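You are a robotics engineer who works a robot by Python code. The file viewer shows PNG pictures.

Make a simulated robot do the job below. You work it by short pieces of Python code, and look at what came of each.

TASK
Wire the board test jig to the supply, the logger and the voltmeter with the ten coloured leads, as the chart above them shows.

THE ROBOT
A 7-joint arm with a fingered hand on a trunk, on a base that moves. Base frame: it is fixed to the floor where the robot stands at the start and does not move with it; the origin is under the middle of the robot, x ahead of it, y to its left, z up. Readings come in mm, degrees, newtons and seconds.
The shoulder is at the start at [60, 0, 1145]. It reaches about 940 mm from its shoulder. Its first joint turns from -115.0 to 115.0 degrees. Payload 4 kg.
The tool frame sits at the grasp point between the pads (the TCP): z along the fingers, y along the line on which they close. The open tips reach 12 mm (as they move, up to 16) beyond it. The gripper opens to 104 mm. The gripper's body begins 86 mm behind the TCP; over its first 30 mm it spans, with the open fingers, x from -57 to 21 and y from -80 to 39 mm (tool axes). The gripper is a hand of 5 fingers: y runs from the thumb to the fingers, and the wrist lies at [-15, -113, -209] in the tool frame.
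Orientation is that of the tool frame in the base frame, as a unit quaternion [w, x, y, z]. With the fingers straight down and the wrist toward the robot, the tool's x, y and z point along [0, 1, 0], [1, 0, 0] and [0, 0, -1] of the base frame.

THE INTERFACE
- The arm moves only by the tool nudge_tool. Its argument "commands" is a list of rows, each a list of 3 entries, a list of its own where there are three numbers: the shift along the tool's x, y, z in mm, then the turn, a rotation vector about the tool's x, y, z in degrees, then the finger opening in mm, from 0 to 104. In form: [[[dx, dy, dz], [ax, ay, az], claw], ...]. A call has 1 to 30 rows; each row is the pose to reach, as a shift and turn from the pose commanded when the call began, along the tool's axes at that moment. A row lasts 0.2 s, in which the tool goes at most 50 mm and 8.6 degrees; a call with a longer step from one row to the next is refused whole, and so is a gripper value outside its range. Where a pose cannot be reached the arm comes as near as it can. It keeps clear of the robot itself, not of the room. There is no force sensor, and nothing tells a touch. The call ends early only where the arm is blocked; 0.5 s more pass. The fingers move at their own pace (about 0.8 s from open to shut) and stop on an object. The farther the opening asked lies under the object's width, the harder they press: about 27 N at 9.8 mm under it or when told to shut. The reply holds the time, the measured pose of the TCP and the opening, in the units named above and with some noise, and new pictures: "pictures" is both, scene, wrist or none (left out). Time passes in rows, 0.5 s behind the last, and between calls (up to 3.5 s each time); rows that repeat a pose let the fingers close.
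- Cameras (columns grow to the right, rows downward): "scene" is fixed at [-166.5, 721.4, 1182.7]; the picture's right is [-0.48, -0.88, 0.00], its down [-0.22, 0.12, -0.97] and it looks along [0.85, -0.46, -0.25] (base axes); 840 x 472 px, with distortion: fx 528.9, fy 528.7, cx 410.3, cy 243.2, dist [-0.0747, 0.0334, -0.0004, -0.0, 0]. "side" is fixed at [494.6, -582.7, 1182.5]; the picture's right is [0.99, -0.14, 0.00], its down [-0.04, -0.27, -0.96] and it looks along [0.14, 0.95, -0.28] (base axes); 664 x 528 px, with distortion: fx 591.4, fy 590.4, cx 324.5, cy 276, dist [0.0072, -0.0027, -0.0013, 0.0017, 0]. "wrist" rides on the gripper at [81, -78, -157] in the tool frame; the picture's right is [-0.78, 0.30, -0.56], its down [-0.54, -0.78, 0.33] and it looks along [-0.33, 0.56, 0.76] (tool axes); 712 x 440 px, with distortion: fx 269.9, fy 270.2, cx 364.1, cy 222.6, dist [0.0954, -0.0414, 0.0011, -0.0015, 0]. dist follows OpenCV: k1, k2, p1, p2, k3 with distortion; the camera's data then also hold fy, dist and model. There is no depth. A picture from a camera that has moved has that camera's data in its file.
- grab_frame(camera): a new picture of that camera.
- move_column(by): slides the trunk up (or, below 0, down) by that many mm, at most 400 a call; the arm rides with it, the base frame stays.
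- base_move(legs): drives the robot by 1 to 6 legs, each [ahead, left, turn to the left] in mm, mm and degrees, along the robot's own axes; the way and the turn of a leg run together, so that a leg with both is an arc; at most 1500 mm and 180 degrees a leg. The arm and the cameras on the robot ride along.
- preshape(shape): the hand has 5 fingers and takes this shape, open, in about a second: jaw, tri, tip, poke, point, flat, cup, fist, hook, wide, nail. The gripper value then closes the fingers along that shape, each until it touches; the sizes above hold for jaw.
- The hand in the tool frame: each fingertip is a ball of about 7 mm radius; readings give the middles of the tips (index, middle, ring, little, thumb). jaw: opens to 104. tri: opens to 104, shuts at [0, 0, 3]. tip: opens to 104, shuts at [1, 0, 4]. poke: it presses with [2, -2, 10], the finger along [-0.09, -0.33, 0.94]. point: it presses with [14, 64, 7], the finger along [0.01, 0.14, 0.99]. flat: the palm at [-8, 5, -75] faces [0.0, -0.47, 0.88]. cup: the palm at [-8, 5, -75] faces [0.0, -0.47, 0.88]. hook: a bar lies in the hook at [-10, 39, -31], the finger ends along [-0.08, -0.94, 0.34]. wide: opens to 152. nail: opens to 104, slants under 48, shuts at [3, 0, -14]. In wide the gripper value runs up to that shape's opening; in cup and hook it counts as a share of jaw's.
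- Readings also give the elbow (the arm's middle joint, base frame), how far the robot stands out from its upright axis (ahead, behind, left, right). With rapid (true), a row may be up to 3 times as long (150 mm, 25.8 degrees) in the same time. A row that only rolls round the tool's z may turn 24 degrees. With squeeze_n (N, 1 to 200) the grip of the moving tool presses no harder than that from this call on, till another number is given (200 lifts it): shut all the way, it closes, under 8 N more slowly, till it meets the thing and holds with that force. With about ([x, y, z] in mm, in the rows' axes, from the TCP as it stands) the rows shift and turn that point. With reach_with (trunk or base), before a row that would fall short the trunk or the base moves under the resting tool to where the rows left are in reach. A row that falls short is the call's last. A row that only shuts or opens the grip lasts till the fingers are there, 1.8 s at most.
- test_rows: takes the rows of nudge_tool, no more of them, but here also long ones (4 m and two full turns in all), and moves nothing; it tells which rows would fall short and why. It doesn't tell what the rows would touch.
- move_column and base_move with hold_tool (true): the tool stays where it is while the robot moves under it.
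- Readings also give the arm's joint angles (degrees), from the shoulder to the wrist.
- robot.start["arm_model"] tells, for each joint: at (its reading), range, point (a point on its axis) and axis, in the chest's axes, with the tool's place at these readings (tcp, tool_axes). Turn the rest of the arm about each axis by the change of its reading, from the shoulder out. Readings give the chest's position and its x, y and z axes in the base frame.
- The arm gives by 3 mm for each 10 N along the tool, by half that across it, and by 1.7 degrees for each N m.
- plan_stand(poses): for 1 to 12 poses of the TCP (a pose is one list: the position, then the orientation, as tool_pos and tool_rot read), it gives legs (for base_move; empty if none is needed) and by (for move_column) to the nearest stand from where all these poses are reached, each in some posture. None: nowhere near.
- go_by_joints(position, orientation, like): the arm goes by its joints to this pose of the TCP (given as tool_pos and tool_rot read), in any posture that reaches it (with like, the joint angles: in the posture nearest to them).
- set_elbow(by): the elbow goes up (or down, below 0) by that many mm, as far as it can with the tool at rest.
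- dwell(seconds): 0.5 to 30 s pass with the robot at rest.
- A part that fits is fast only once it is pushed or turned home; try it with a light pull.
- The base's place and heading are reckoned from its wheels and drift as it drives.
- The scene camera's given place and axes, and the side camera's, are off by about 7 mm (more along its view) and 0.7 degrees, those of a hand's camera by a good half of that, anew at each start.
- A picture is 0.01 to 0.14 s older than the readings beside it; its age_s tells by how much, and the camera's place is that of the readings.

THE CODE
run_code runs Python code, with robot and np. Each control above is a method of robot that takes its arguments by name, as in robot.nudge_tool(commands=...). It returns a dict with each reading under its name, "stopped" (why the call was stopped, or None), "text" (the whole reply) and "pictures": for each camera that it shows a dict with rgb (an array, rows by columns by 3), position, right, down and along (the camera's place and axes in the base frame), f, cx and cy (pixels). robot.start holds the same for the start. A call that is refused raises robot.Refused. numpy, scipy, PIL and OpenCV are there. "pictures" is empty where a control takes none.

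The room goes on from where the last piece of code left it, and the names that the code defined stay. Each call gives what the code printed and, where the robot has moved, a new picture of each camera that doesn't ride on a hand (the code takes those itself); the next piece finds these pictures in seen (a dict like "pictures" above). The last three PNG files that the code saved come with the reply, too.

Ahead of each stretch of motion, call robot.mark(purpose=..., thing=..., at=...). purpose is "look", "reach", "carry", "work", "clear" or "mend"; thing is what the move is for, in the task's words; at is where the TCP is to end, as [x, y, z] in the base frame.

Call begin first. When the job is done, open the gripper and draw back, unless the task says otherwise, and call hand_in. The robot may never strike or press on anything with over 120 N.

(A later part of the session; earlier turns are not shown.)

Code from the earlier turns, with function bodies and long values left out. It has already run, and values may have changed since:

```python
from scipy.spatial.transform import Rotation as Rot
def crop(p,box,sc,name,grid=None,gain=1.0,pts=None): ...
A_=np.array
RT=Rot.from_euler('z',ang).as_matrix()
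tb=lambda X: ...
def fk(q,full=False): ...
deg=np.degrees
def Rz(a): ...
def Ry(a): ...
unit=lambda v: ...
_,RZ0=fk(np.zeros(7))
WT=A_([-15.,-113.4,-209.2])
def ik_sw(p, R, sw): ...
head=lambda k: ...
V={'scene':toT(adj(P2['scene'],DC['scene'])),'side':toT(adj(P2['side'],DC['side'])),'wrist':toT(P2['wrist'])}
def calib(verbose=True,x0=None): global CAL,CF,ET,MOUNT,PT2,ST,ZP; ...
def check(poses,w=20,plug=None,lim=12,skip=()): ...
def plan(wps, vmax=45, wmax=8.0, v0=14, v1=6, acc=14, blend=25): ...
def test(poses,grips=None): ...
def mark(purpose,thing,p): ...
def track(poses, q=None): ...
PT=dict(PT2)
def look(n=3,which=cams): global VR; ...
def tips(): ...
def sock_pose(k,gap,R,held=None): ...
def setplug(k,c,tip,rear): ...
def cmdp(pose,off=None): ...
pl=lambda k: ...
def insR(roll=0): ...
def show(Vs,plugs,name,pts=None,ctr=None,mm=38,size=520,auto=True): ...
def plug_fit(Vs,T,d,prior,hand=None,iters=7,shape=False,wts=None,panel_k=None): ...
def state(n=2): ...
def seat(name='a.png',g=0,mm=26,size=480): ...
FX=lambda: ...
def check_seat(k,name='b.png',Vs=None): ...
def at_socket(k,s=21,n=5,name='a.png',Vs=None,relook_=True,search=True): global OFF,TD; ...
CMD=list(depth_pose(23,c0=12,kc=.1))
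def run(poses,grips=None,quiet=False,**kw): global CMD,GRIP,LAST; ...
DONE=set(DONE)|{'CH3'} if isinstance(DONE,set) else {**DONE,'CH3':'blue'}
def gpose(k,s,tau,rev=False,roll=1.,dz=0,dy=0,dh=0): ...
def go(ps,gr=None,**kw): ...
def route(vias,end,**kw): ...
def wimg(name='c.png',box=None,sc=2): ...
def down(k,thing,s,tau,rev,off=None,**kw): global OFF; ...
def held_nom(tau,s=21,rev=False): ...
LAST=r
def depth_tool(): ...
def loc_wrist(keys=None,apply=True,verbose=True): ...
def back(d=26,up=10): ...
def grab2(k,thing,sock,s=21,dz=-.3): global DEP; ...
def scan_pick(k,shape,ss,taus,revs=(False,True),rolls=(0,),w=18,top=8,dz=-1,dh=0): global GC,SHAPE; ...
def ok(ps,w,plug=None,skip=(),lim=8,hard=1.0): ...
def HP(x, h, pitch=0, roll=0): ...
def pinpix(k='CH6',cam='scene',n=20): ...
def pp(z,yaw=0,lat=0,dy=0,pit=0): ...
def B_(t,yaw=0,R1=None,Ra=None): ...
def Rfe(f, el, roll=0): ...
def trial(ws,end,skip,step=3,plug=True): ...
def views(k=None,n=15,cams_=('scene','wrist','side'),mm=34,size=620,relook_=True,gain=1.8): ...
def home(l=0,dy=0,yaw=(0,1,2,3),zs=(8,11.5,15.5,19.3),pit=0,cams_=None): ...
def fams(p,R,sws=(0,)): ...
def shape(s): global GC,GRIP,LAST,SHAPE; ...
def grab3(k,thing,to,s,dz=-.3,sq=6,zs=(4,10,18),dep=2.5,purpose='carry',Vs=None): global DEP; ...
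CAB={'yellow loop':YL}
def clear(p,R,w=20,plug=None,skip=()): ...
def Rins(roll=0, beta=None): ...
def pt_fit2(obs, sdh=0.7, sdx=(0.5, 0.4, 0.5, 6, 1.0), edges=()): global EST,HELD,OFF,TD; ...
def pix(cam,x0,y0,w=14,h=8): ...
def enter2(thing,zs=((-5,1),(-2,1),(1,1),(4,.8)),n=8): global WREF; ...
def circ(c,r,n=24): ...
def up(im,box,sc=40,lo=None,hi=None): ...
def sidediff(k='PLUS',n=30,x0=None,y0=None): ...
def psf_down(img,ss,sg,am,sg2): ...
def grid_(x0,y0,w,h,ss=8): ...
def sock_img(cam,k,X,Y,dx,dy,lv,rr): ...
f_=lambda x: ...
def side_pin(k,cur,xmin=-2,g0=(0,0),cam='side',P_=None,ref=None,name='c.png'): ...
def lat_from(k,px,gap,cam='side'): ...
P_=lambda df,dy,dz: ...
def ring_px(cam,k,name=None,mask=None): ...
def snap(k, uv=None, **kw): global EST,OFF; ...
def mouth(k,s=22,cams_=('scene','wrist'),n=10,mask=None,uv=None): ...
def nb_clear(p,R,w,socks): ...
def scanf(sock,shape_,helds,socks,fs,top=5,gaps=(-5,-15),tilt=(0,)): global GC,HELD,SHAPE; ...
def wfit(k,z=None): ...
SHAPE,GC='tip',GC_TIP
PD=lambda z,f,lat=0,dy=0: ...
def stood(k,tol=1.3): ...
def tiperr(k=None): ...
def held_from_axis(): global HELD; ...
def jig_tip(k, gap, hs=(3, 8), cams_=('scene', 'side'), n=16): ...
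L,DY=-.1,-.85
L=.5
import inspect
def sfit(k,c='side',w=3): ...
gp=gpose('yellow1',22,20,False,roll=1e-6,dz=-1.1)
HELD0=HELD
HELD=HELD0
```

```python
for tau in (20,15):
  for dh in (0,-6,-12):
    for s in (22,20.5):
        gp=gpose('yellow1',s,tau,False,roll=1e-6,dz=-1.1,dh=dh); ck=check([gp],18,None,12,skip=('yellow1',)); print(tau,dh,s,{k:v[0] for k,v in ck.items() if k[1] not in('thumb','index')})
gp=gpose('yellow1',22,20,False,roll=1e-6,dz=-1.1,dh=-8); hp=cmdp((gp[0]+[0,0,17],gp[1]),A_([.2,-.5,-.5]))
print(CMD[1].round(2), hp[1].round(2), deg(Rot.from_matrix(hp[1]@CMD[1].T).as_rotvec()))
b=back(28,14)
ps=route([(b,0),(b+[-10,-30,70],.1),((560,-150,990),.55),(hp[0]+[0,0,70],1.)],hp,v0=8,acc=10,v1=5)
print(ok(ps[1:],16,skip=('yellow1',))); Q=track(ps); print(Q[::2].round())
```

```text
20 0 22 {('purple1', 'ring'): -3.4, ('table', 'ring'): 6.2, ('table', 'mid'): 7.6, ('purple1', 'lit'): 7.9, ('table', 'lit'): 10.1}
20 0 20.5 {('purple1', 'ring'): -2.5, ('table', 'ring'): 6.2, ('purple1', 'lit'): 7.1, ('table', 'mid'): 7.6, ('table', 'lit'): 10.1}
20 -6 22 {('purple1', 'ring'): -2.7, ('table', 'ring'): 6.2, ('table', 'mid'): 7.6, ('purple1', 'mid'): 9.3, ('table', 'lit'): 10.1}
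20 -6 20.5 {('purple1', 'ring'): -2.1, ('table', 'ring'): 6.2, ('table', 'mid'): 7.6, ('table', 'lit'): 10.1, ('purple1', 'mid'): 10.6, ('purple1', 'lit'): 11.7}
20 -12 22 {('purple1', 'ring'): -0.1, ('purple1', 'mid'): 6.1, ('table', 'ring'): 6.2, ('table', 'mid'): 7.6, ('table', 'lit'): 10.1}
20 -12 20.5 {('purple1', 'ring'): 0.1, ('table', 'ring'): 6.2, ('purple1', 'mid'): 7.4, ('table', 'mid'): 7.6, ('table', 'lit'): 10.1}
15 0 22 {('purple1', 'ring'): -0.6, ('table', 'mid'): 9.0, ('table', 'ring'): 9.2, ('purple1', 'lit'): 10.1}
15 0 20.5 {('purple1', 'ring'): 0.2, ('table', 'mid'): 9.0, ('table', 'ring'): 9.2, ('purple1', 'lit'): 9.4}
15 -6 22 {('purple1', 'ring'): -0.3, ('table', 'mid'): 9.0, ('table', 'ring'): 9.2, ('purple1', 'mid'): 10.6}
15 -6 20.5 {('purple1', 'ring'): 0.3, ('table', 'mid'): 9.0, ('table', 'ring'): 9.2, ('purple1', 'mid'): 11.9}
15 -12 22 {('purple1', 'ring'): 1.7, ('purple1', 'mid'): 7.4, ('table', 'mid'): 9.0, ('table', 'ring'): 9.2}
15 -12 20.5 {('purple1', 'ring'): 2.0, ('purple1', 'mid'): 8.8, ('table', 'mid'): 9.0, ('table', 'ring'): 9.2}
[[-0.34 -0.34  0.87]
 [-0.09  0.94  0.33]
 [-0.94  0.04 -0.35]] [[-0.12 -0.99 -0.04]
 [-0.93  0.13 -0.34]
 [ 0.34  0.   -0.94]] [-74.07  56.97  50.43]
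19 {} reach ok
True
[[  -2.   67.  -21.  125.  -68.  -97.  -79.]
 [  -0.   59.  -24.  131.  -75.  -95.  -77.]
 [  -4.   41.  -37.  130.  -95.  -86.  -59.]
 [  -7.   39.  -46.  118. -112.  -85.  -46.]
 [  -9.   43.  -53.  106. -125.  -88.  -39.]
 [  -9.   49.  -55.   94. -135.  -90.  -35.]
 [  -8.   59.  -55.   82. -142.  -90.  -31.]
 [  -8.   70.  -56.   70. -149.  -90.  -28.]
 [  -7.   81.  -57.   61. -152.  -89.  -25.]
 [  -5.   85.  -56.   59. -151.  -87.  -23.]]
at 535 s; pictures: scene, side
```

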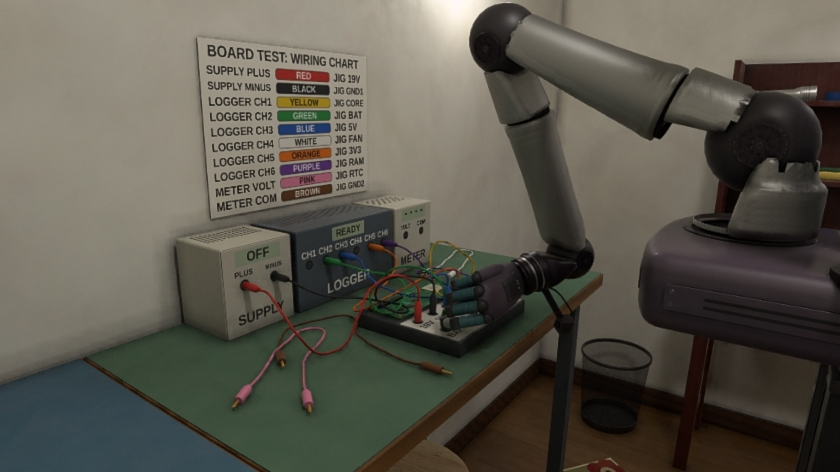

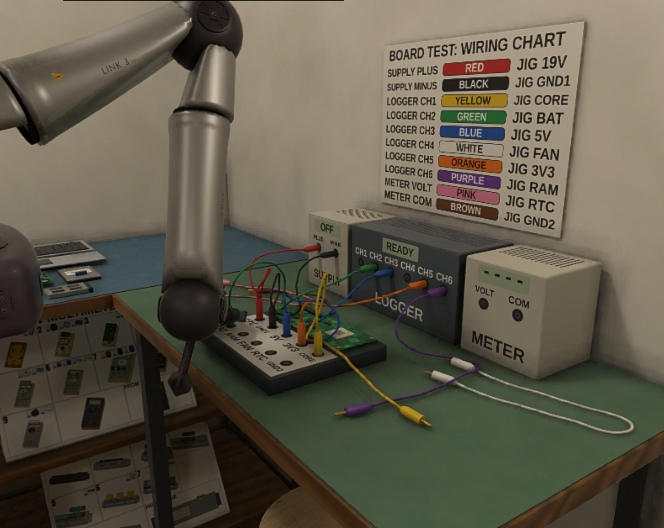

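```python
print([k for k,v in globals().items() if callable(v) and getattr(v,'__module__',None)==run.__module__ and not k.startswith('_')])
scanf('CH1','nail',[(13,22)],['CH2','MINUS'],range(-45,1,5),top=4)
for tau,dh in ((13,-6),(13,-10),(11,-6)):
    gp=gpose('yellow1',22,tau,False,roll=1e-6,dz=-1.1,dh=dh); ck=check([gp],18,None,12,skip=('yellow1',)); print(tau,dh,{k:v[0] for k,v in ck.items()})
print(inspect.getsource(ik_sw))
```

```text
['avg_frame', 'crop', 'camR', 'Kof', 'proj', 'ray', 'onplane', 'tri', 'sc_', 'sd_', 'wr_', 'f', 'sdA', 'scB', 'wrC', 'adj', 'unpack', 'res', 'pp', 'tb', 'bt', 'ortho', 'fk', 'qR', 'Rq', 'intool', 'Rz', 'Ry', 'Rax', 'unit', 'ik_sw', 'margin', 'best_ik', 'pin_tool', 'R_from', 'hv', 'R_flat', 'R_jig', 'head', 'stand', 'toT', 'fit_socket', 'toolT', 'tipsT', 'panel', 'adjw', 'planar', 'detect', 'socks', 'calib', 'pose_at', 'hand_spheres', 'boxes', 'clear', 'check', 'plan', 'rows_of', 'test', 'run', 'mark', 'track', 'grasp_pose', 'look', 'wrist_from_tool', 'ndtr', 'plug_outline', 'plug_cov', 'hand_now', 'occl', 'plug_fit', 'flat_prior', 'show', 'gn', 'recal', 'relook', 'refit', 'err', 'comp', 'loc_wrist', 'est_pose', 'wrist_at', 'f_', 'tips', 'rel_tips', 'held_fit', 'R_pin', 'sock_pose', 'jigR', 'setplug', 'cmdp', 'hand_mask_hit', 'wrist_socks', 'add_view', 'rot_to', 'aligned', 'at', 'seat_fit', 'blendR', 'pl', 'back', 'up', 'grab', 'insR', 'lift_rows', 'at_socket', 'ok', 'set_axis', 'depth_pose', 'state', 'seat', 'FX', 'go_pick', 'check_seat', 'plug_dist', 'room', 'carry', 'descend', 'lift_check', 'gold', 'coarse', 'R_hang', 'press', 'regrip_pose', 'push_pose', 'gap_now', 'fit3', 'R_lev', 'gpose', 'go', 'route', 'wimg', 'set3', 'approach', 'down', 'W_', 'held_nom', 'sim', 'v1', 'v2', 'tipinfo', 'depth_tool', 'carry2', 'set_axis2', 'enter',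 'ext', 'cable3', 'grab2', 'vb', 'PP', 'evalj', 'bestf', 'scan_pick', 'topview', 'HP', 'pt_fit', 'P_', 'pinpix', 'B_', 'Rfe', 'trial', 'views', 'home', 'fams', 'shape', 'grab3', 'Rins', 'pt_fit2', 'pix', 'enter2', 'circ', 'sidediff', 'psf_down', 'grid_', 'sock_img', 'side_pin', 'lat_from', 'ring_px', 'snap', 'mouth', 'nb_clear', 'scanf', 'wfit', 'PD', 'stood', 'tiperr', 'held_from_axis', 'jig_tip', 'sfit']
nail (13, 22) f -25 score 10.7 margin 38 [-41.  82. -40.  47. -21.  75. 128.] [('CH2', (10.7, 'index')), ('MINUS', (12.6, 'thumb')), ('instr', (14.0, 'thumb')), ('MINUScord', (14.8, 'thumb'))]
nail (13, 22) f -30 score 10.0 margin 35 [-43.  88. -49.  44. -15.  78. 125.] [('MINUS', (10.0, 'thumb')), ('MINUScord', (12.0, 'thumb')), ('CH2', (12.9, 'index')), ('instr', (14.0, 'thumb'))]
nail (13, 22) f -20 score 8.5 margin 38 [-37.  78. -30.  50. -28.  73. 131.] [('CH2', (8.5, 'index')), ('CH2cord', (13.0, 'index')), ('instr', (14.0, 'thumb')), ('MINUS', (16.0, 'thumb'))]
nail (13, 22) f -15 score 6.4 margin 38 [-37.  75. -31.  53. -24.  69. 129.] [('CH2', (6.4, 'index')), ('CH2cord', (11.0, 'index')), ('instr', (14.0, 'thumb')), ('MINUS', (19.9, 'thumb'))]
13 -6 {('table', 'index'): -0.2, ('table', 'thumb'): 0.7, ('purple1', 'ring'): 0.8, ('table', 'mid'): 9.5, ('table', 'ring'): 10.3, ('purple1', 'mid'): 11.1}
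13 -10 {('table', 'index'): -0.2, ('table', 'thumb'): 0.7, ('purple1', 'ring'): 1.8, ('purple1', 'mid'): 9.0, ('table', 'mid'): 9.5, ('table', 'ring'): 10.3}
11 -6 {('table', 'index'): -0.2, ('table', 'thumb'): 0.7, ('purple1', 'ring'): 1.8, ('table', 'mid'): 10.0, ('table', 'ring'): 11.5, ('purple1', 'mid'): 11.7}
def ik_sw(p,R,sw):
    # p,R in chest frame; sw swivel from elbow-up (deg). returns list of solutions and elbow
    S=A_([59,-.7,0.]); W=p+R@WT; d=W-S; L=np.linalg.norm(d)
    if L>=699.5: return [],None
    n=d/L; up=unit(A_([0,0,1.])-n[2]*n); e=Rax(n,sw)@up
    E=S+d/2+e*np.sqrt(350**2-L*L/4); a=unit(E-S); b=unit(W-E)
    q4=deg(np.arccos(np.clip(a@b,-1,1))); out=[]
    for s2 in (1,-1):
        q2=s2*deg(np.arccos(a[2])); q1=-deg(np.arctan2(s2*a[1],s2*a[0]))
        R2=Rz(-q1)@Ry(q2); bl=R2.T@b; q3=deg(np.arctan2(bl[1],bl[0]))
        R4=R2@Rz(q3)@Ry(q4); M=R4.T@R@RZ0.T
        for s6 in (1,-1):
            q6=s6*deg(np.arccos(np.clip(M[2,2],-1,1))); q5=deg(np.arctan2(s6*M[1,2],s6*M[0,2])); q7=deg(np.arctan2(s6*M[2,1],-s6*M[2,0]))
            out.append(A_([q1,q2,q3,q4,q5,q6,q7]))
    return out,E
at 535 s; pictures: none, as the robot has not moved
```

```python
print(LAST['chest position'], LAST.keys())
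def chest(): return tb(LAST['chest position']), RT.T@A_(LAST['chest axes']).T
def fkT(q):
    pc,Rc=chest(); o=fk(q); return pc+Rc@o[0],Rc@o[1]
p_,R_=fkT(A_(LAST['joint angles'])); print(p_,CMD[0],deg(Rot.from_matrix(R_@CMD[1].T).magnitude()))
```

```text
[117.5, 52.4, 1144.9] dict_keys(['stopped', 'text', 'clock', 'tool_pos', 'tool_rot', 'grip_width', 'shape', 'fingertips', 'joint angles', 'elbow', "joints allow a turn about the tool's z of", 'trunk travel left (down, up)', 'robot x, y, heading', 'stands out', 'chest position', 'chest axes', 'pictures'])
[-164.4  -134.37 1410.26] [572.17  76.56 866.39] 90.6474346558344
at 535 s; pictures: none, as the robot has not moved
```

```python
def fkT(q):
    pc,Rc=chest(); R2=Rz(-q[0])@Ry(q[1]); R4=R2@Rz(q[2])@Ry(q[3]); W=A_([59,-.7,0.])+350*R2[:,2]+350*R4[:,2]; R=R4@Rz(q[4])@Ry(q[5])@Rz(q[6])@RZ0
    return pc+Rc@(W-R@WT),Rc@R,pc+Rc@W
p_,R_,W_1=fkT(A_(LAST['joint angles'])); print(p_,CMD[0],deg(Rot.from_matrix(R_@CMD[1].T).magnitude()))
def iks(p,R,sw=0):
    pc,Rc=chest(); return ik_sw((p-pc)@Rc,Rc.T@R,sw)[0][:2]
def wrist_way(qa,qb,ts,dq=np.zeros(7)):
    return [fkT(A_(qa)*(1-t)+A_(qb)*t+A_(dq)*np.sin(np.pi*t)) for t in ts]
gp=gpose('yellow1',22,13,False,roll=1e-6,dz=-1.1,dh=-9); hp=cmdp((gp[0]+[0,0,17],gp[1]),A_([.2,-.5,-.5]))
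b=back(28,14); A0=b+[-10,-5,75]; qa=iks(A0,CMD[1],-15)[1]; qb=iks(hp[0]+[0,0,70],hp[1],15)[1]; print(qa,qb)
for dq in ([0]*7,[0,0,0,0,0,25,0],[0,0,0,0,0,45,0]):
    w=wrist_way(qa,qb,np.linspace(0,1,9),dq); print(dq,'turn',sum(deg(Rot.from_matrix(a[1]@b_[1].T).magnitude()) for a,b_ in zip(w[:-1],w[1:])))
    for p,R,W in w: print('  ',p.round(),W.round(),R[:,2].round(2))
```

```text
[569.77  74.84 866.24] [572.17  76.56 866.39] 0.21401836809736444
[  6.68  45.9  -19.51 137.14 -80.78 -89.03 -74.69] [ 29.22  65.32  16.51  59.68 149.05 -93.98   3.35]
[0, 0, 0, 0, 0, 0, 0] turn 269.20707670722896
   [538.  62. 965.] [ 399. -113. 1048.] [ 0.87  0.33 -0.35]
   [664. -30. 987.] [ 451. -126. 1035.] [ 0.97 -0.09 -0.23]
   [ 742. -140. 1032.] [ 504. -136. 1027.] [ 0.87 -0.47 -0.12]
   [ 762. -253. 1072.] [ 555. -145. 1024.] [ 0.63 -0.77 -0.1 ]
   [ 732. -347. 1086.] [ 604. -155. 1027.] [ 0.35 -0.92 -0.2 ]
   [ 676. -402. 1061.] [ 649. -167. 1037.] [ 0.09 -0.92 -0.39]
   [ 623. -406. 1005.] [ 690. -182. 1053.] [-0.07 -0.78 -0.62]
   [ 602. -357.  940.] [ 724. -203. 1074.] [-0.11 -0.54 -0.84]
   [ 629. -274.  900.] [ 750. -229. 1101.] [-0.03 -0.22 -0.97]
[0, 0, 0, 0, 0, 25, 0] turn 284.5992720933132
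   [538.  62. 965.] [ 399. -113. 1048.] [ 0.87  0.33 -0.35]
   [658. -42. 950.] [ 451. -126. 1035.] [ 0.93 -0.14 -0.35]
   [ 732. -156.  961.] [ 504. -136. 1027.] [ 0.77 -0.53 -0.36]
   [ 760. -258.  977.] [ 555. -145. 1024.] [ 0.52 -0.73 -0.44]
   [ 753. -336.  986.] [ 604. -155. 1027.] [ 0.33 -0.76 -0.57]
   [ 722. -386.  979.] [ 649. -167. 1037.] [ 0.22 -0.7  -0.68]
   [ 675. -398.  954.] [ 690. -182. 1053.] [ 0.15 -0.63 -0.77]
   [ 635. -359.  918.] [ 724. -203. 1074.] [ 0.04 -0.49 -0.87]
   [ 629. -274.  900.] [ 750. -229. 1101.] [-0.03 -0.22 -0.97]
[0, 0, 0, 0, 0, 45, 0] turn 301.9124558051743
   [538.  62. 965.] [ 399. -113. 1048.] [ 0.87  0.33 -0.35]
   [649. -54. 923.] [ 451. -126. 1035.] [ 0.88 -0.19 -0.44]
   [ 708. -169.  909.] [ 504. -136. 1027.] [ 0.63 -0.58 -0.52]
   [ 733. -250.  906.] [ 555. -145. 1024.] [ 0.34 -0.67 -0.66]
   [ 749. -303.  910.] [ 604. -155. 1027.] [ 0.23 -0.55 -0.8 ]
   [ 750. -348.  920.] [ 649. -167. 1037.] [ 0.28 -0.45 -0.85]
   [ 718. -378.  920.] [ 690. -182. 1053.] [ 0.3  -0.46 -0.84]
   [ 664. -358.  904.] [ 724. -203. 1074.] [ 0.17 -0.45 -0.88]
   [ 629. -274.  900.] [ 750. -229. 1101.] [-0.03 -0.22 -0.97]
at 535 s; pictures: none, as the robot has not moved
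```

```python
CAB['green']=A_([(560,69,885),(565,69,915),(590,68,945),(630,65,945),(670,55,900),(680,40,850)],float)
w=wrist_way(qa,qb,np.linspace(0,1,9))
Ps=[A0,(590,-20,1010),(645,-115,1040),(665,-200,1045),(660,-270,1030),(645,-305,1000),(632,-310,965),(627,-295,930),hp[0]+[0,0,55]]
ws=[(b,CMD[1])]+[(A_(p,float),x[1]) for p,x in zip(Ps,w)]
ps=plan([CMD]+ws+[hp],v0=8,acc=10,v1=5); print(len(ps)); print(check(ps[1:],16,None,25,('yellow1',)))
Q=track(ps); print(Q[::2].round()); print(np.abs(np.diff(Q,axis=0)).max(0))
cum=[deg(Rot.from_matrix(R@CMD[1].T).magnitude()) for p,R in ps]; print(np.round(cum)); print(test(ps[:22]))
```

```text
42
{('yellow loop', 'wrist'): (-17.0, 24), ('yellow loop', 'cam'): (-0.8, 18), ('BAT', 'thumb'): (11.6, 0), ('BAT', 'index'): (13.7, 0), ('green', 'thumb'): (15.3, 0), ('purple1', 'ring'): (17.0, 40), ('green', 'index'): (17.1, 0), ('table', 'index'): (17.3, 40), ('table', 'thumb'): (18.2, 40), ('purple1', 'mid'): (21.1, 40), ('green', 'mid'): (22.7, 0), ('BAT', 'mid'): (22.8, 0)}
[[  -2.   67.  -21.  125.  -68.  -97.  -79.]
 [  -1.   61.  -23.  132.  -73.  -97.  -79.]
 [  -2.   49.  -30.  138.  -73.  -99.  -72.]
 [   2.   47.  -27.  140.  -62. -100.  -70.]
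 [  10.   46.  -19.  140.  -49. -101.  -68.]
 [  15.   47.  -11.  137.  -35. -102.  -65.]
 [  20.   50.   -4.  133.  -20. -106.  -62.]
 [  23.   54.    3.  129.   -7. -110.  -57.]
 [  25.   57.    9.  123.    7. -113.  -52.]
 [  24.   60.   12.  117.   21. -115.  -43.]
 [  21.   62.   12.  110.   38. -114.  -33.]
 [  16.   63.    9.  103.   56. -110.  -23.]
 [  15.   64.    9.   96.   69. -106.  -17.]
 [  14.   64.    9.   89.   83. -103.  -13.]
 [  19.   65.   16.   82.   91. -104.  -10.]
 [  21.   66.   19.   76.  100. -104.   -6.]
 [  24.   67.   23.   70.  110. -103.   -2.]
 [  29.   68.   29.   65.  117. -104.    3.]
 [  35.   71.   35.   61.  124. -103.    8.]
 [  39.   73.   38.   59.  131.  -99.   12.]
 [  38.   77.   36.   57.  130.  -96.   12.]]
[4.02 7.29 4.33 3.73 9.93 3.3  5.77]
[  0.   0.   0.   0.   6.  14.  21.  29.  37.  45.  52.  60.  67.  75.  83.  90.  98. 105. 112. 120. 127. 135. 142. 150. 157. 164. 172. 179. 173. 166. 158. 151. 143. 136. 129. 121. 114. 106. 101.
 100. 100. 100.]
every row is in reach
fingertips at the last pose, as now bent (base frame): [[708.0, 45.0, 1030.0], [669.0, 70.0, 1033.0], [651.0, 64.0, 1036.0], [639.0, 60.0, 1038.0], [701.0, 46.0, 1011.0]]
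at 535 s; pictures: scene, side
```

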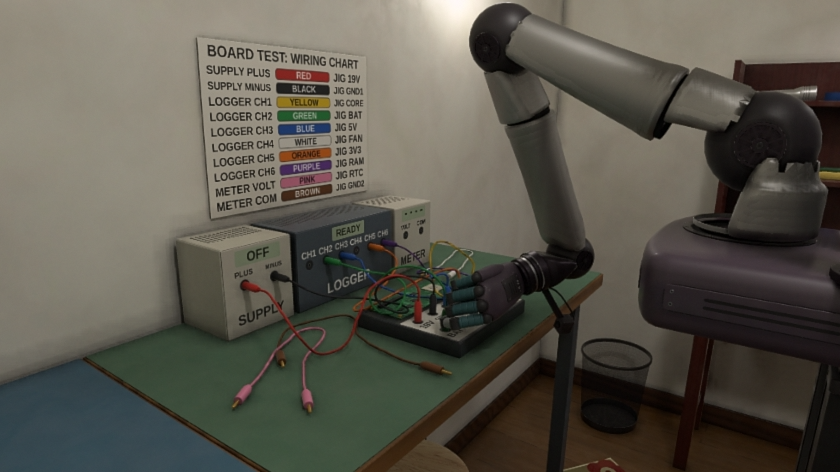

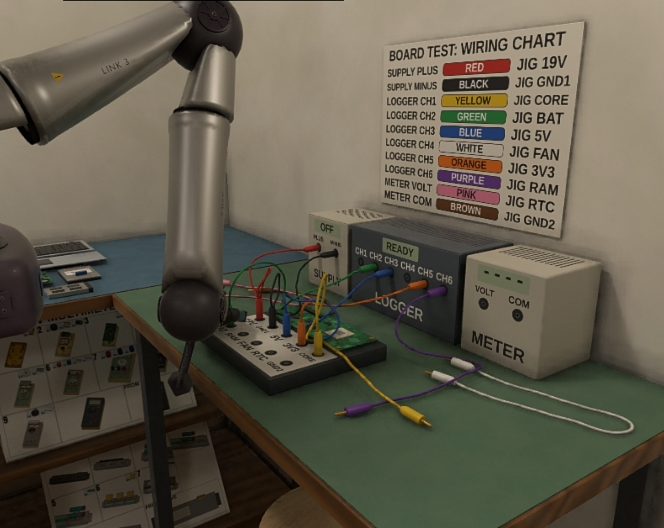

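```python
w=wrist_way(qa,qb,np.linspace(0,1,9),[0,0,0,0,0,18,0])
Ps=[A0,(595,-20,1010),(655,-120,1040),(680,-210,1045),(675,-280,1035),(658,-312,1005),(640,-315,968),(629,-297,930),hp[0]+[0,0,55]]
ws=[(b,CMD[1])]+[(A_(p,float),x[1]) for p,x in zip(Ps,w)]
ps=plan([CMD]+ws+[hp],v0=8,acc=10,v1=5); print(len(ps)); print(check(ps[1:],16,None,25,('yellow1',)))
Q=track(ps); print(Q[::3].round()); print(np.abs(np.diff(Q,axis=0)).max(0))
cum=[deg(Rot.from_matrix(R@CMD[1].T).magnitude()) for p,R in ps]; print(np.round(cum)); print(test(ps[:22]))
```

```text
43
{('BAT', 'thumb'): (11.7, 0), ('BAT', 'index'): (13.8, 0), ('green', 'thumb'): (15.4, 0), ('purple1', 'ring'): (17.0, 41), ('green', 'index'): (17.2, 0), ('table', 'index'): (17.3, 41), ('table', 'thumb'): (18.2, 41), ('purple1', 'mid'): (21.1, 41), ('green', 'mid'): (22.8, 0), ('BAT', 'mid'): (22.9, 0)}
[[ -2.  67. -21. 125. -68. -97. -79.]
 [ -2.  53. -27. 135. -76. -97. -76.]
 [  1.  41. -27. 141. -61. -91. -66.]
 [  2.  38. -24. 140. -39. -87. -57.]
 [ -1.  40. -23. 135. -14. -84. -47.]
 [ -2.  43. -21. 128.   9. -81. -37.]
 [  0.  47. -16. 122.  30. -80. -29.]
 [  2.  49. -11. 114.  50. -78. -23.]
 [ 10.  51.   0. 106.  66. -82. -19.]
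 [ 17.  55.  11.  97.  81. -88. -14.]
 [ 17.  57.  11.  87.  99. -87.  -8.]
 [ 18.  59.  10.  77. 118. -88.  -4.]
 [ 22.  63.  10.  67. 137. -90.  -2.]
 [ 27.  68.  13.  59. 151. -91.   3.]
 [ 27.  73.  12.  57. 151. -88.   3.]]
[3.12 7.36 4.17 3.75 8.39 3.64 3.87]
[  0.   0.   0.   0.   6.  14.  22.  30.  37.  45.  53.  60.  67.  75.  82.  90.  97. 104. 111. 118. 126. 133. 140. 147. 154. 161. 168. 175. 178. 171. 163. 156. 149. 142. 135. 127. 120. 113. 106.
 101. 100. 100. 100.]
every row is in reach
fingertips at the last pose, as now bent (base frame): [[727.0, 45.0, 1040.0], [687.0, 63.0, 1056.0], [671.0, 54.0, 1063.0], [661.0, 48.0, 1068.0], [715.0, 47.0, 1024.0]]
at 535 s; pictures: scene, side
```

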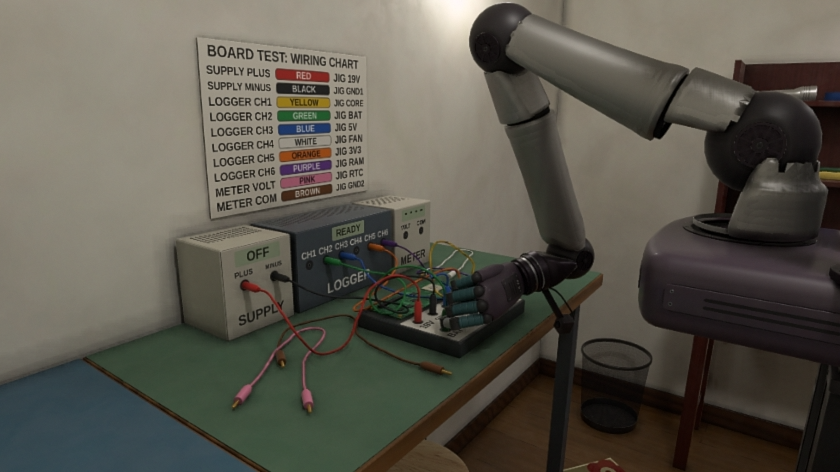

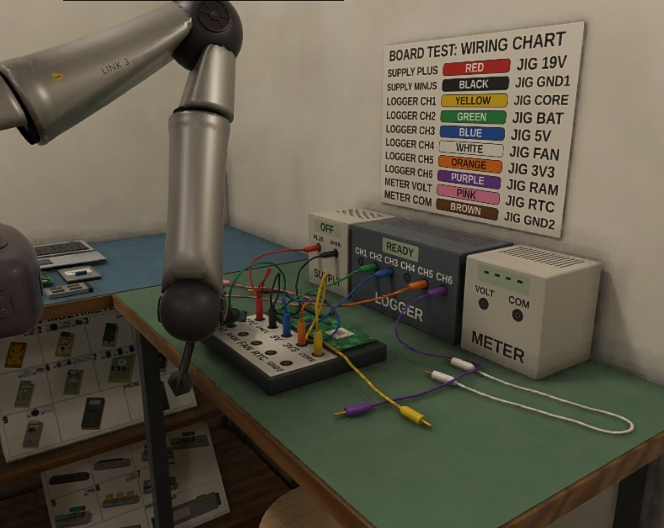

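```python
mark('clear','green lead in BAT',b)
run([pp(17.3,.7,L,DY)],17,quiet=True)
ps=plan([CMD]+ws+[hp],v0=8,acc=10,v1=5)
mark('reach','yellow lead',gp[0])
r=run(ps[:22],17)
t=test(ps[22:],18); print(t[:200])
if not r['stopped'] and t.startswith('every'):
    run(ps[22:],18); look(1); look(4); loc_wrist(); print('est-cmd',EST[0]-CMD[0]); T,d=wfit('yellow1'); show(V,[(T,d)],'a.png',tips(),mm=40,size=420); check_seat('BAT')
```

```text
at [ 670.73 -288.21 1026.9 ] err [-0.15 -0.44 -0.82] grip 17.2 q [ 12.  48.  -1. 115.  46. -83. -27.]
every row is in reach
fingertips at the last pose, as now bent (base frame): [[670.0, 25.0, 844.0], [684.0, 48.0, 874.0], [681.0, 66.0, 879.0], [678.0, 78.0, 882.0], [701.0, 36.0, 845.0]]
at [ 628.45 -274.06  830.9 ] err [-0.68 -0.37  0.77] grip 17.2 q [ 34.  75.  28.  58. 138. -92.   9.]
loc: none
est-cmd [-0.2  -1.04 -0.16]
yellow1 [ 630.71 -310.73  826.62] head -88.0
  gap -1.3 dir [ 0.   -0.04 -1.  ] step 0.00 [0.09 0.15 0.14 0.37 0.24]
at 546 s; pictures: scene, side, a.png, b.png
```

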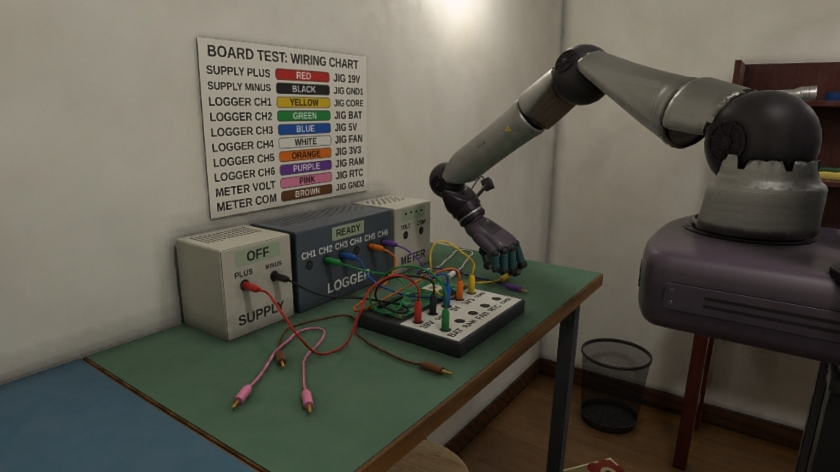

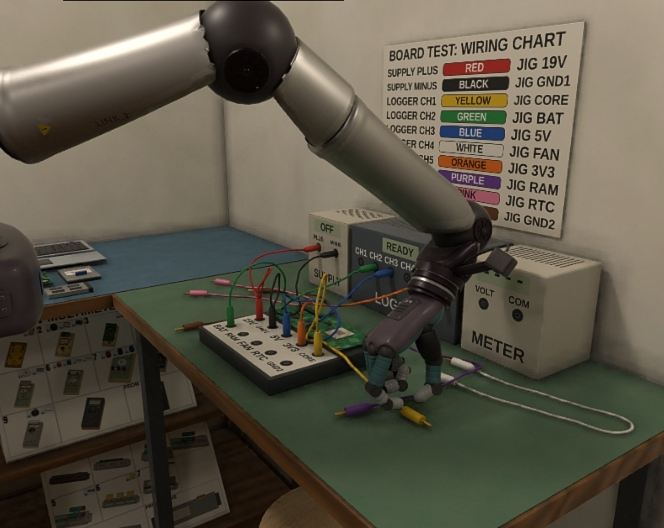

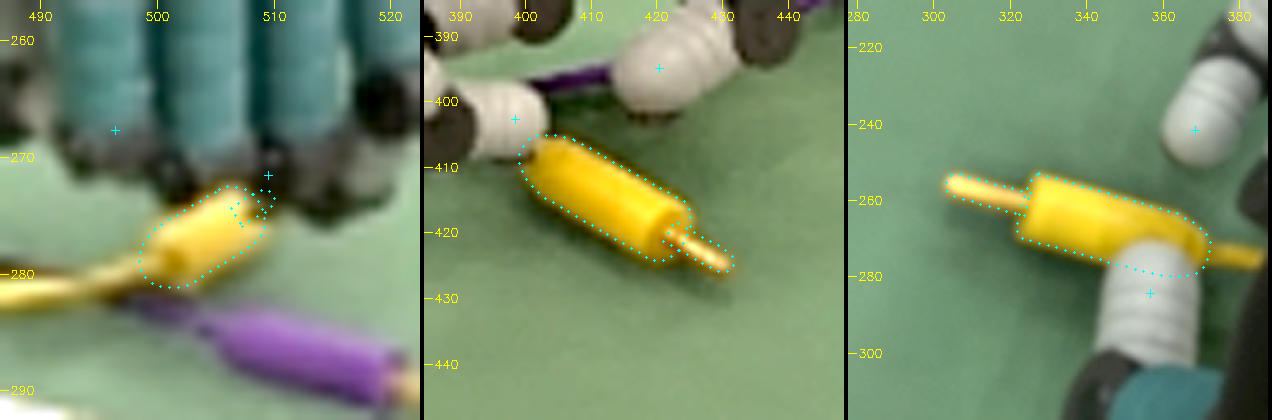

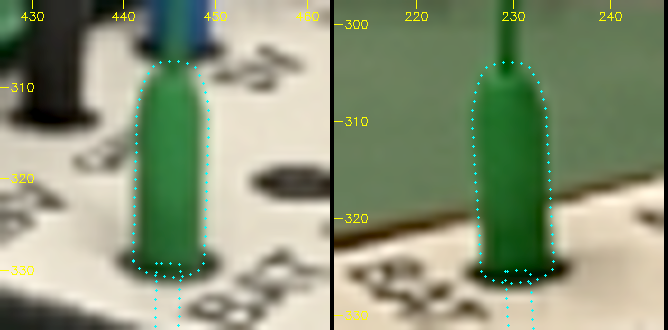

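```python
down('yellow1','yellow lead',22,13,False,roll=1e-6,dz=-1.1,dh=-10)
if stood('yellow1'): print(grab2('yellow1','yellow lead','CH1',s=22))
else: show(V,[pl('yellow1')],'a.png',tips(),mm=40,size=420)
```

```text
loc: none
  give [-0.    1.19  0.38] tips z [826.8  828.64] lateral [ 15.3  -16.99] s [25.62 21.63] span 32.6 [  2.9  15.5 -13.5   1.7 -17.  -15.6]
yellow1 [ 630.21 -309.32  826.62] head -88.1
s [24.18 20.21] lateral [ 14.88 -17.42] z [826.8  828.64]
loc: none
lifted: span 23.3 grip 8.0
dir [-0.01 -1.   -0.03] pitch 14.5 yaw -7.4 step 0.00 [0.03 0.04 0.05 0.03 0.09] s [22.85 20.51] past axis [-0.4  -3.27] y [15.53 -7.67]
depth 2.3
True
at 550 s; pictures: scene, side, a.png
```

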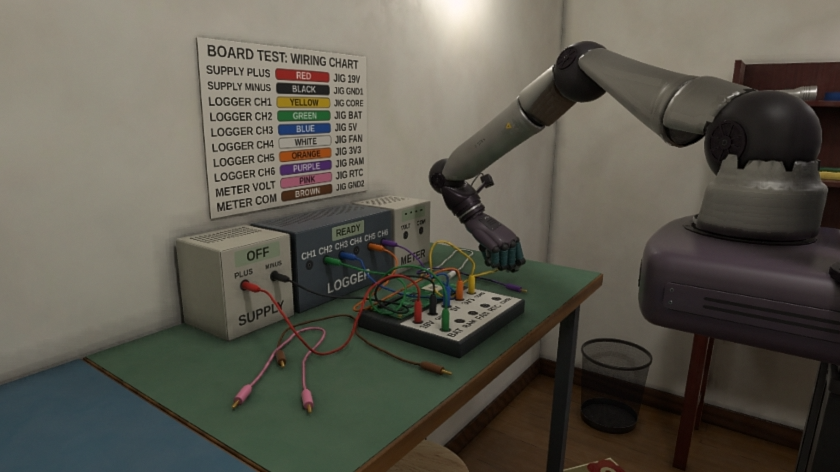

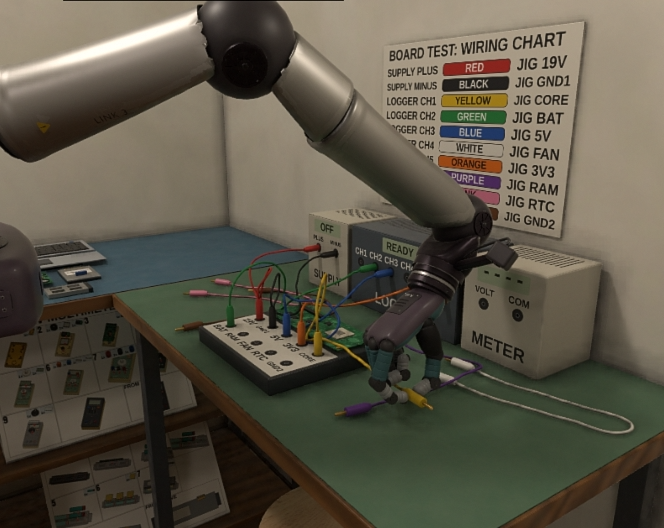

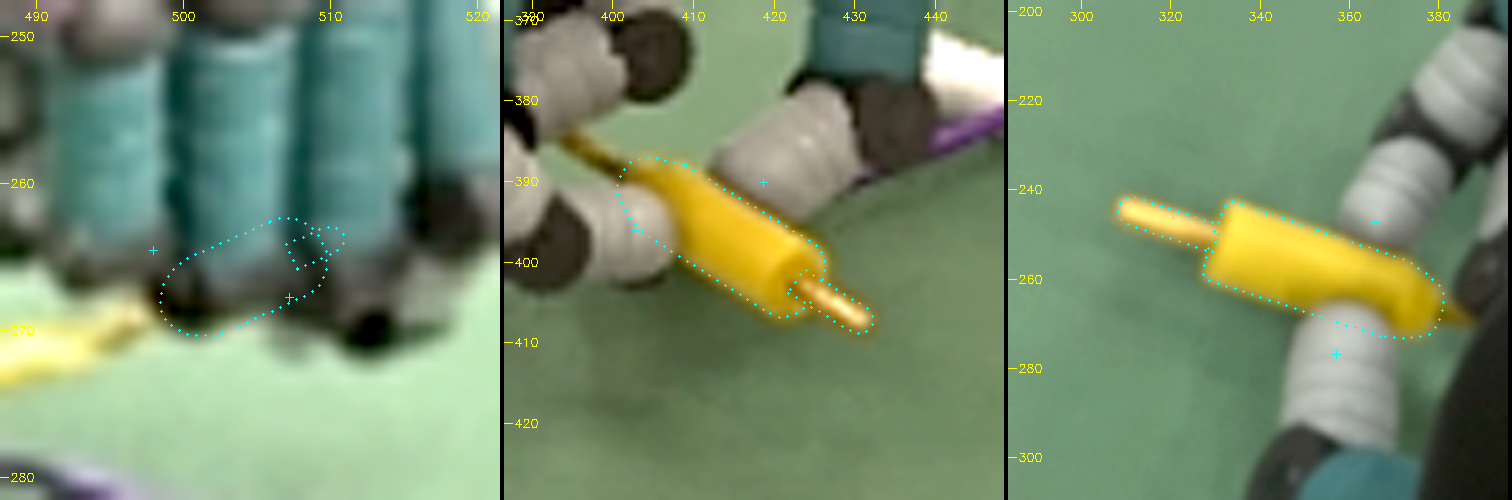

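```python
look(24,('scene','side','wrist'))
crop(np.clip(V['side']['rgb'],0,255).astype('uint8'),(215,255,395,365),8,'a.png',grid=10,gain=1.4)
crop(np.clip(V['scene']['rgb'],0,255).astype('uint8'),(320,232,500,335),8,'b.png',grid=10,gain=1.4)
wimg()
```

```text
at 550 s; pictures: a.png, b.png, c.png
```

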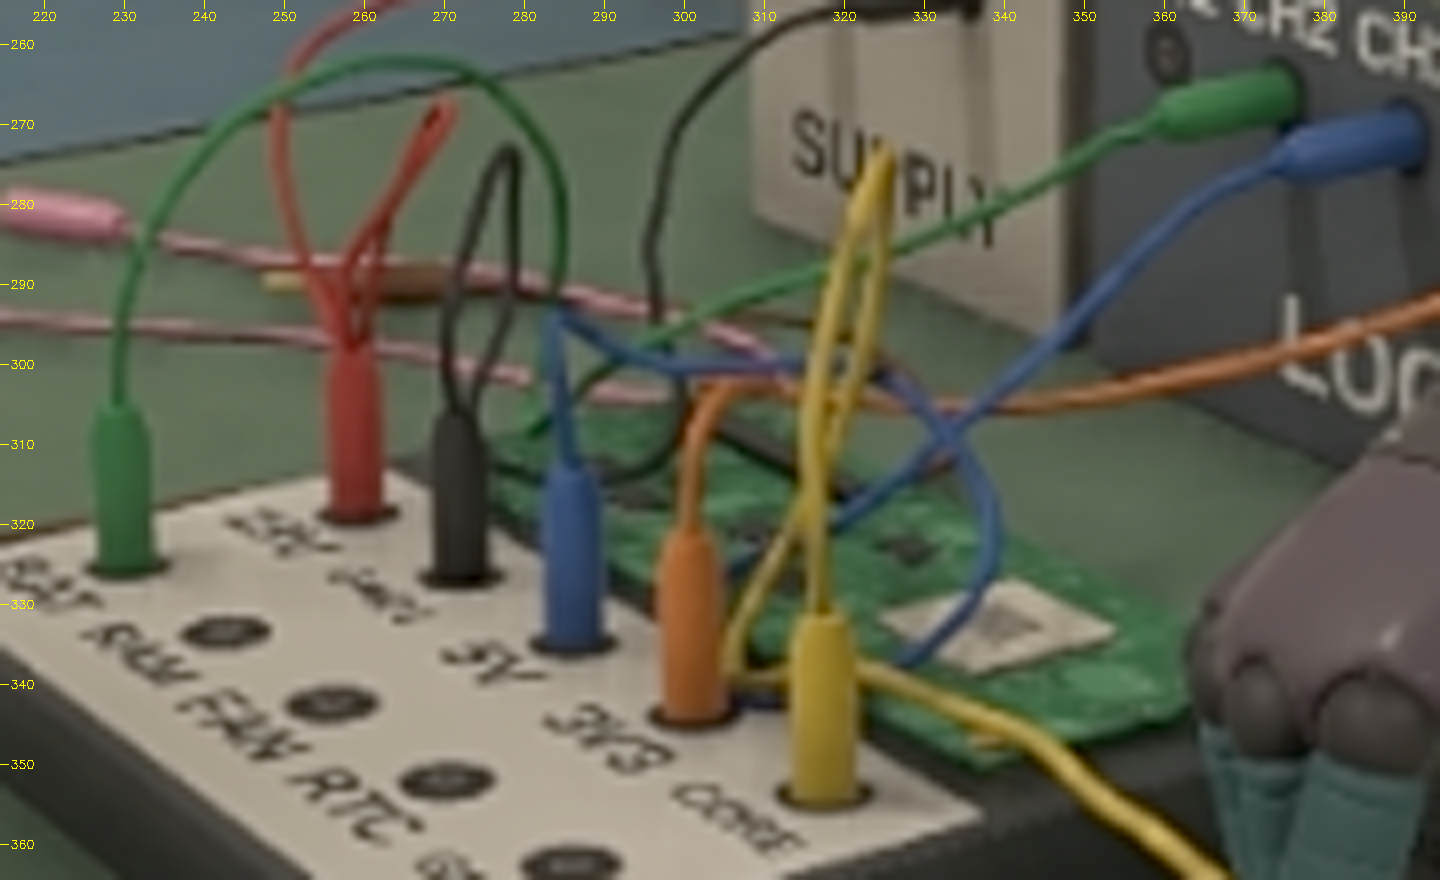

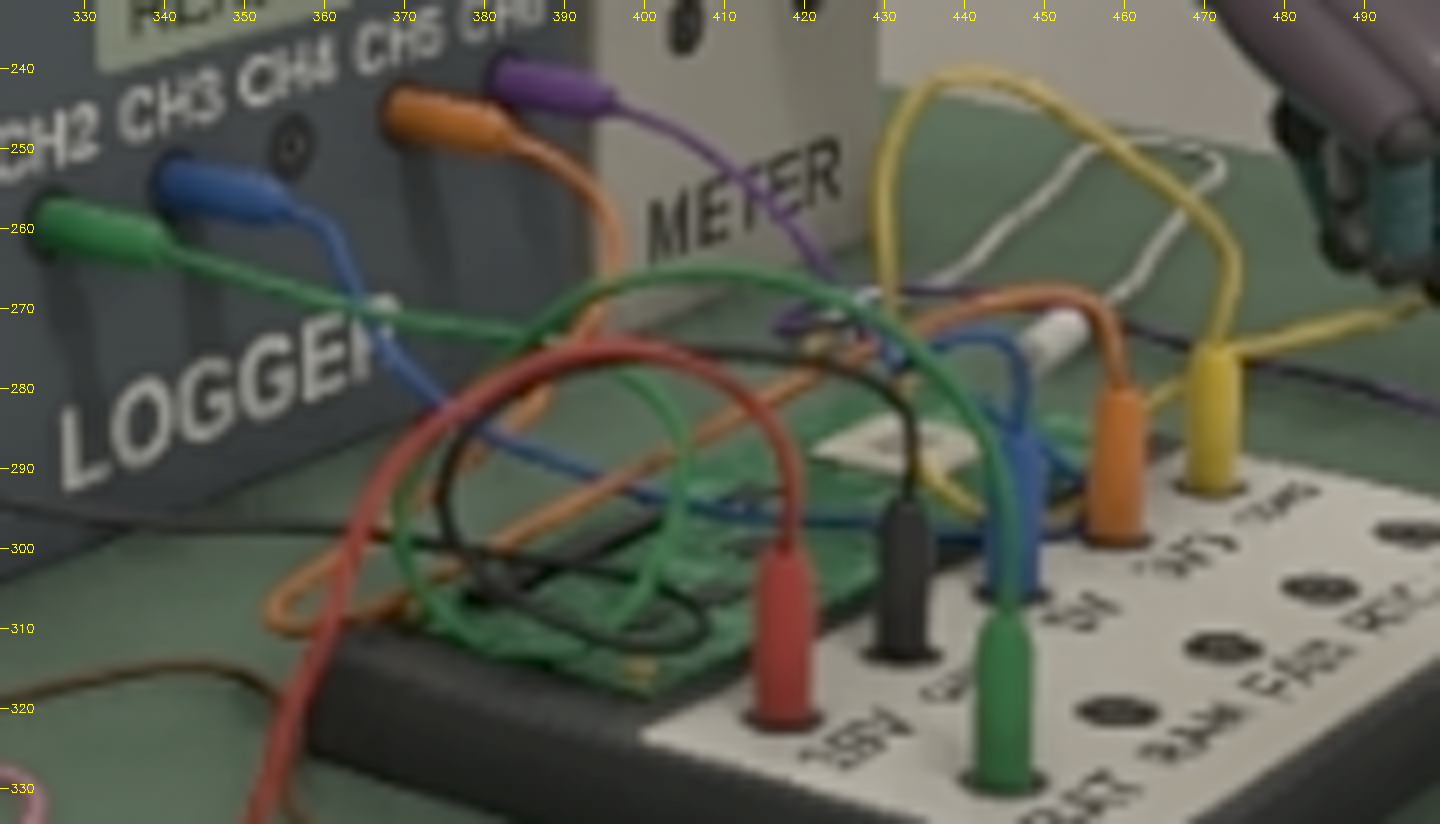

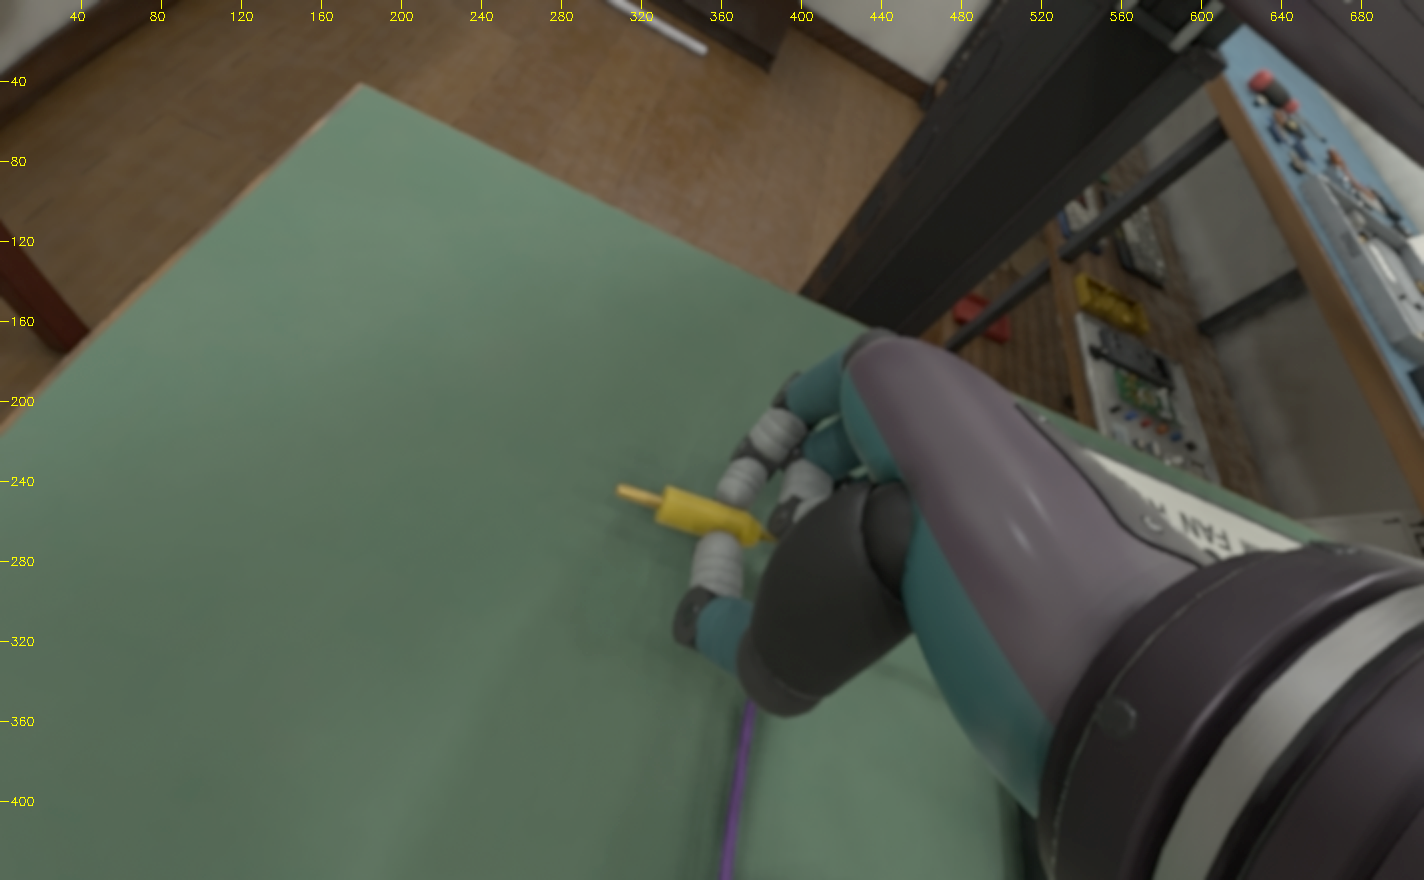

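```python
print(HELD, GC)
h=HELD; dd=unit(A_([h[1][0],h[1][1]*.6,h[1][2]])); m=GC+A_([0,-1.,0])+A_([-h[1][2],0,h[1][0]])*2.0; HELD=(m+dd*(15+21.7),dd); print(HELD)
PT.pop('yellow1',None); YL=CAB.pop('yellow loop')
end=cmdp(sock_pose('CH1',13,insR(-26)),A_([-.4,-.8,-1.0]))
ws=[HP((634,-278,905),-88,0,0),HP((680,-235,995),-62,0,5),HP((730,-100,1045),-28,0,15),HP((752,50,1015),-3,0,24),(end[0]+[-14,0,30],end[1])]
ps=trial(ws,end,())
```

```text
(array([37.89, -4.73, -3.05]), array([ 0.96, -0.13,  0.25])) [  2.9   0.  -14.5]
(array([37.81, -3.84, -3.35]), array([ 0.96, -0.08,  0.25]))
19 {('instr', 'pin'): (12.3, 18)} reach ok
[[  34.   73.   28.   58.  137.  -93.    8.]
 [  31.   65.   30.   62.  131.  -98.   -0.]
 [  23.   58.   32.   66.  122. -101.  -13.]
 [  12.   55.   33.   70.  113. -103.  -22.]
 [  -3.   58.   32.   72.  104. -102.  -25.]
 [ -14.   71.   28.   62.   98. -100.  -26.]
 [ -16.   77.   27.   54.   96.  -99.  -28.]]
max step [5. 6. 2. 4. 3. 2. 5.]
at 550 s; pictures: scene, side
```

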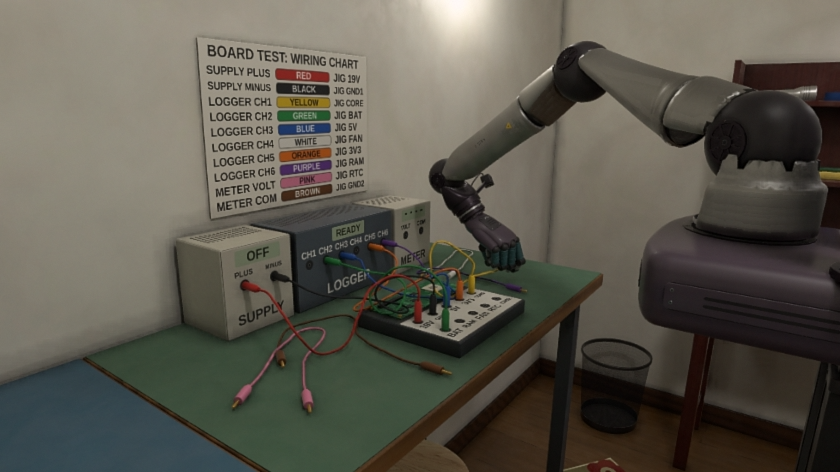

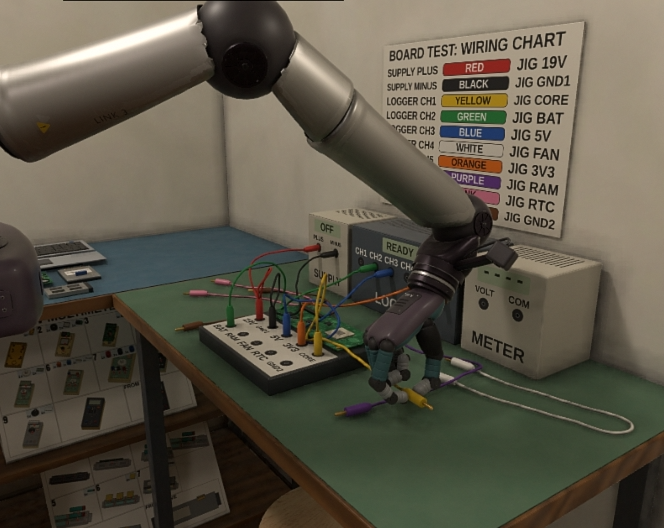

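```python
REFS=np.mean([robot.grab_frame(camera='side')['pictures']['side']['rgb'].astype(float) for i in range(24)],0)
REFC=np.mean([robot.grab_frame(camera='scene')['pictures']['scene']['rgb'].astype(float) for i in range(16)],0)
mark('carry','yellow lead to CH1',sock_pose('CH1',-15,end[1])[0]); go(ps,0,squeeze_n=9)
T,d=at_socket('CH1',s=21.7,search=False); print('depth %.1f'%depth_tool()); wimg()
```

```text
at [787.67  83.08 894.8 ] err [-0.42  1.81  0.32] grip 7.2 q [-15.  77.  29.  55.  95. -99. -27.]
loc: none
est-cmd [ 0.03  1.24 -0.34]
dir [ 1.    0.01 -0.  ] pitch 14.5 yaw -5.1 step 0.00 [0.08 0.25 0.19 0.26 0.3 ] s [22.83 21.3 ] past axis [ 1.12 -1.55] y [14.13 -8.07]
tip-socket [-11.99   2.96   1.71] angle 0.6
depth 0.7
at 555 s; pictures: scene, side, a.png, c.png
```

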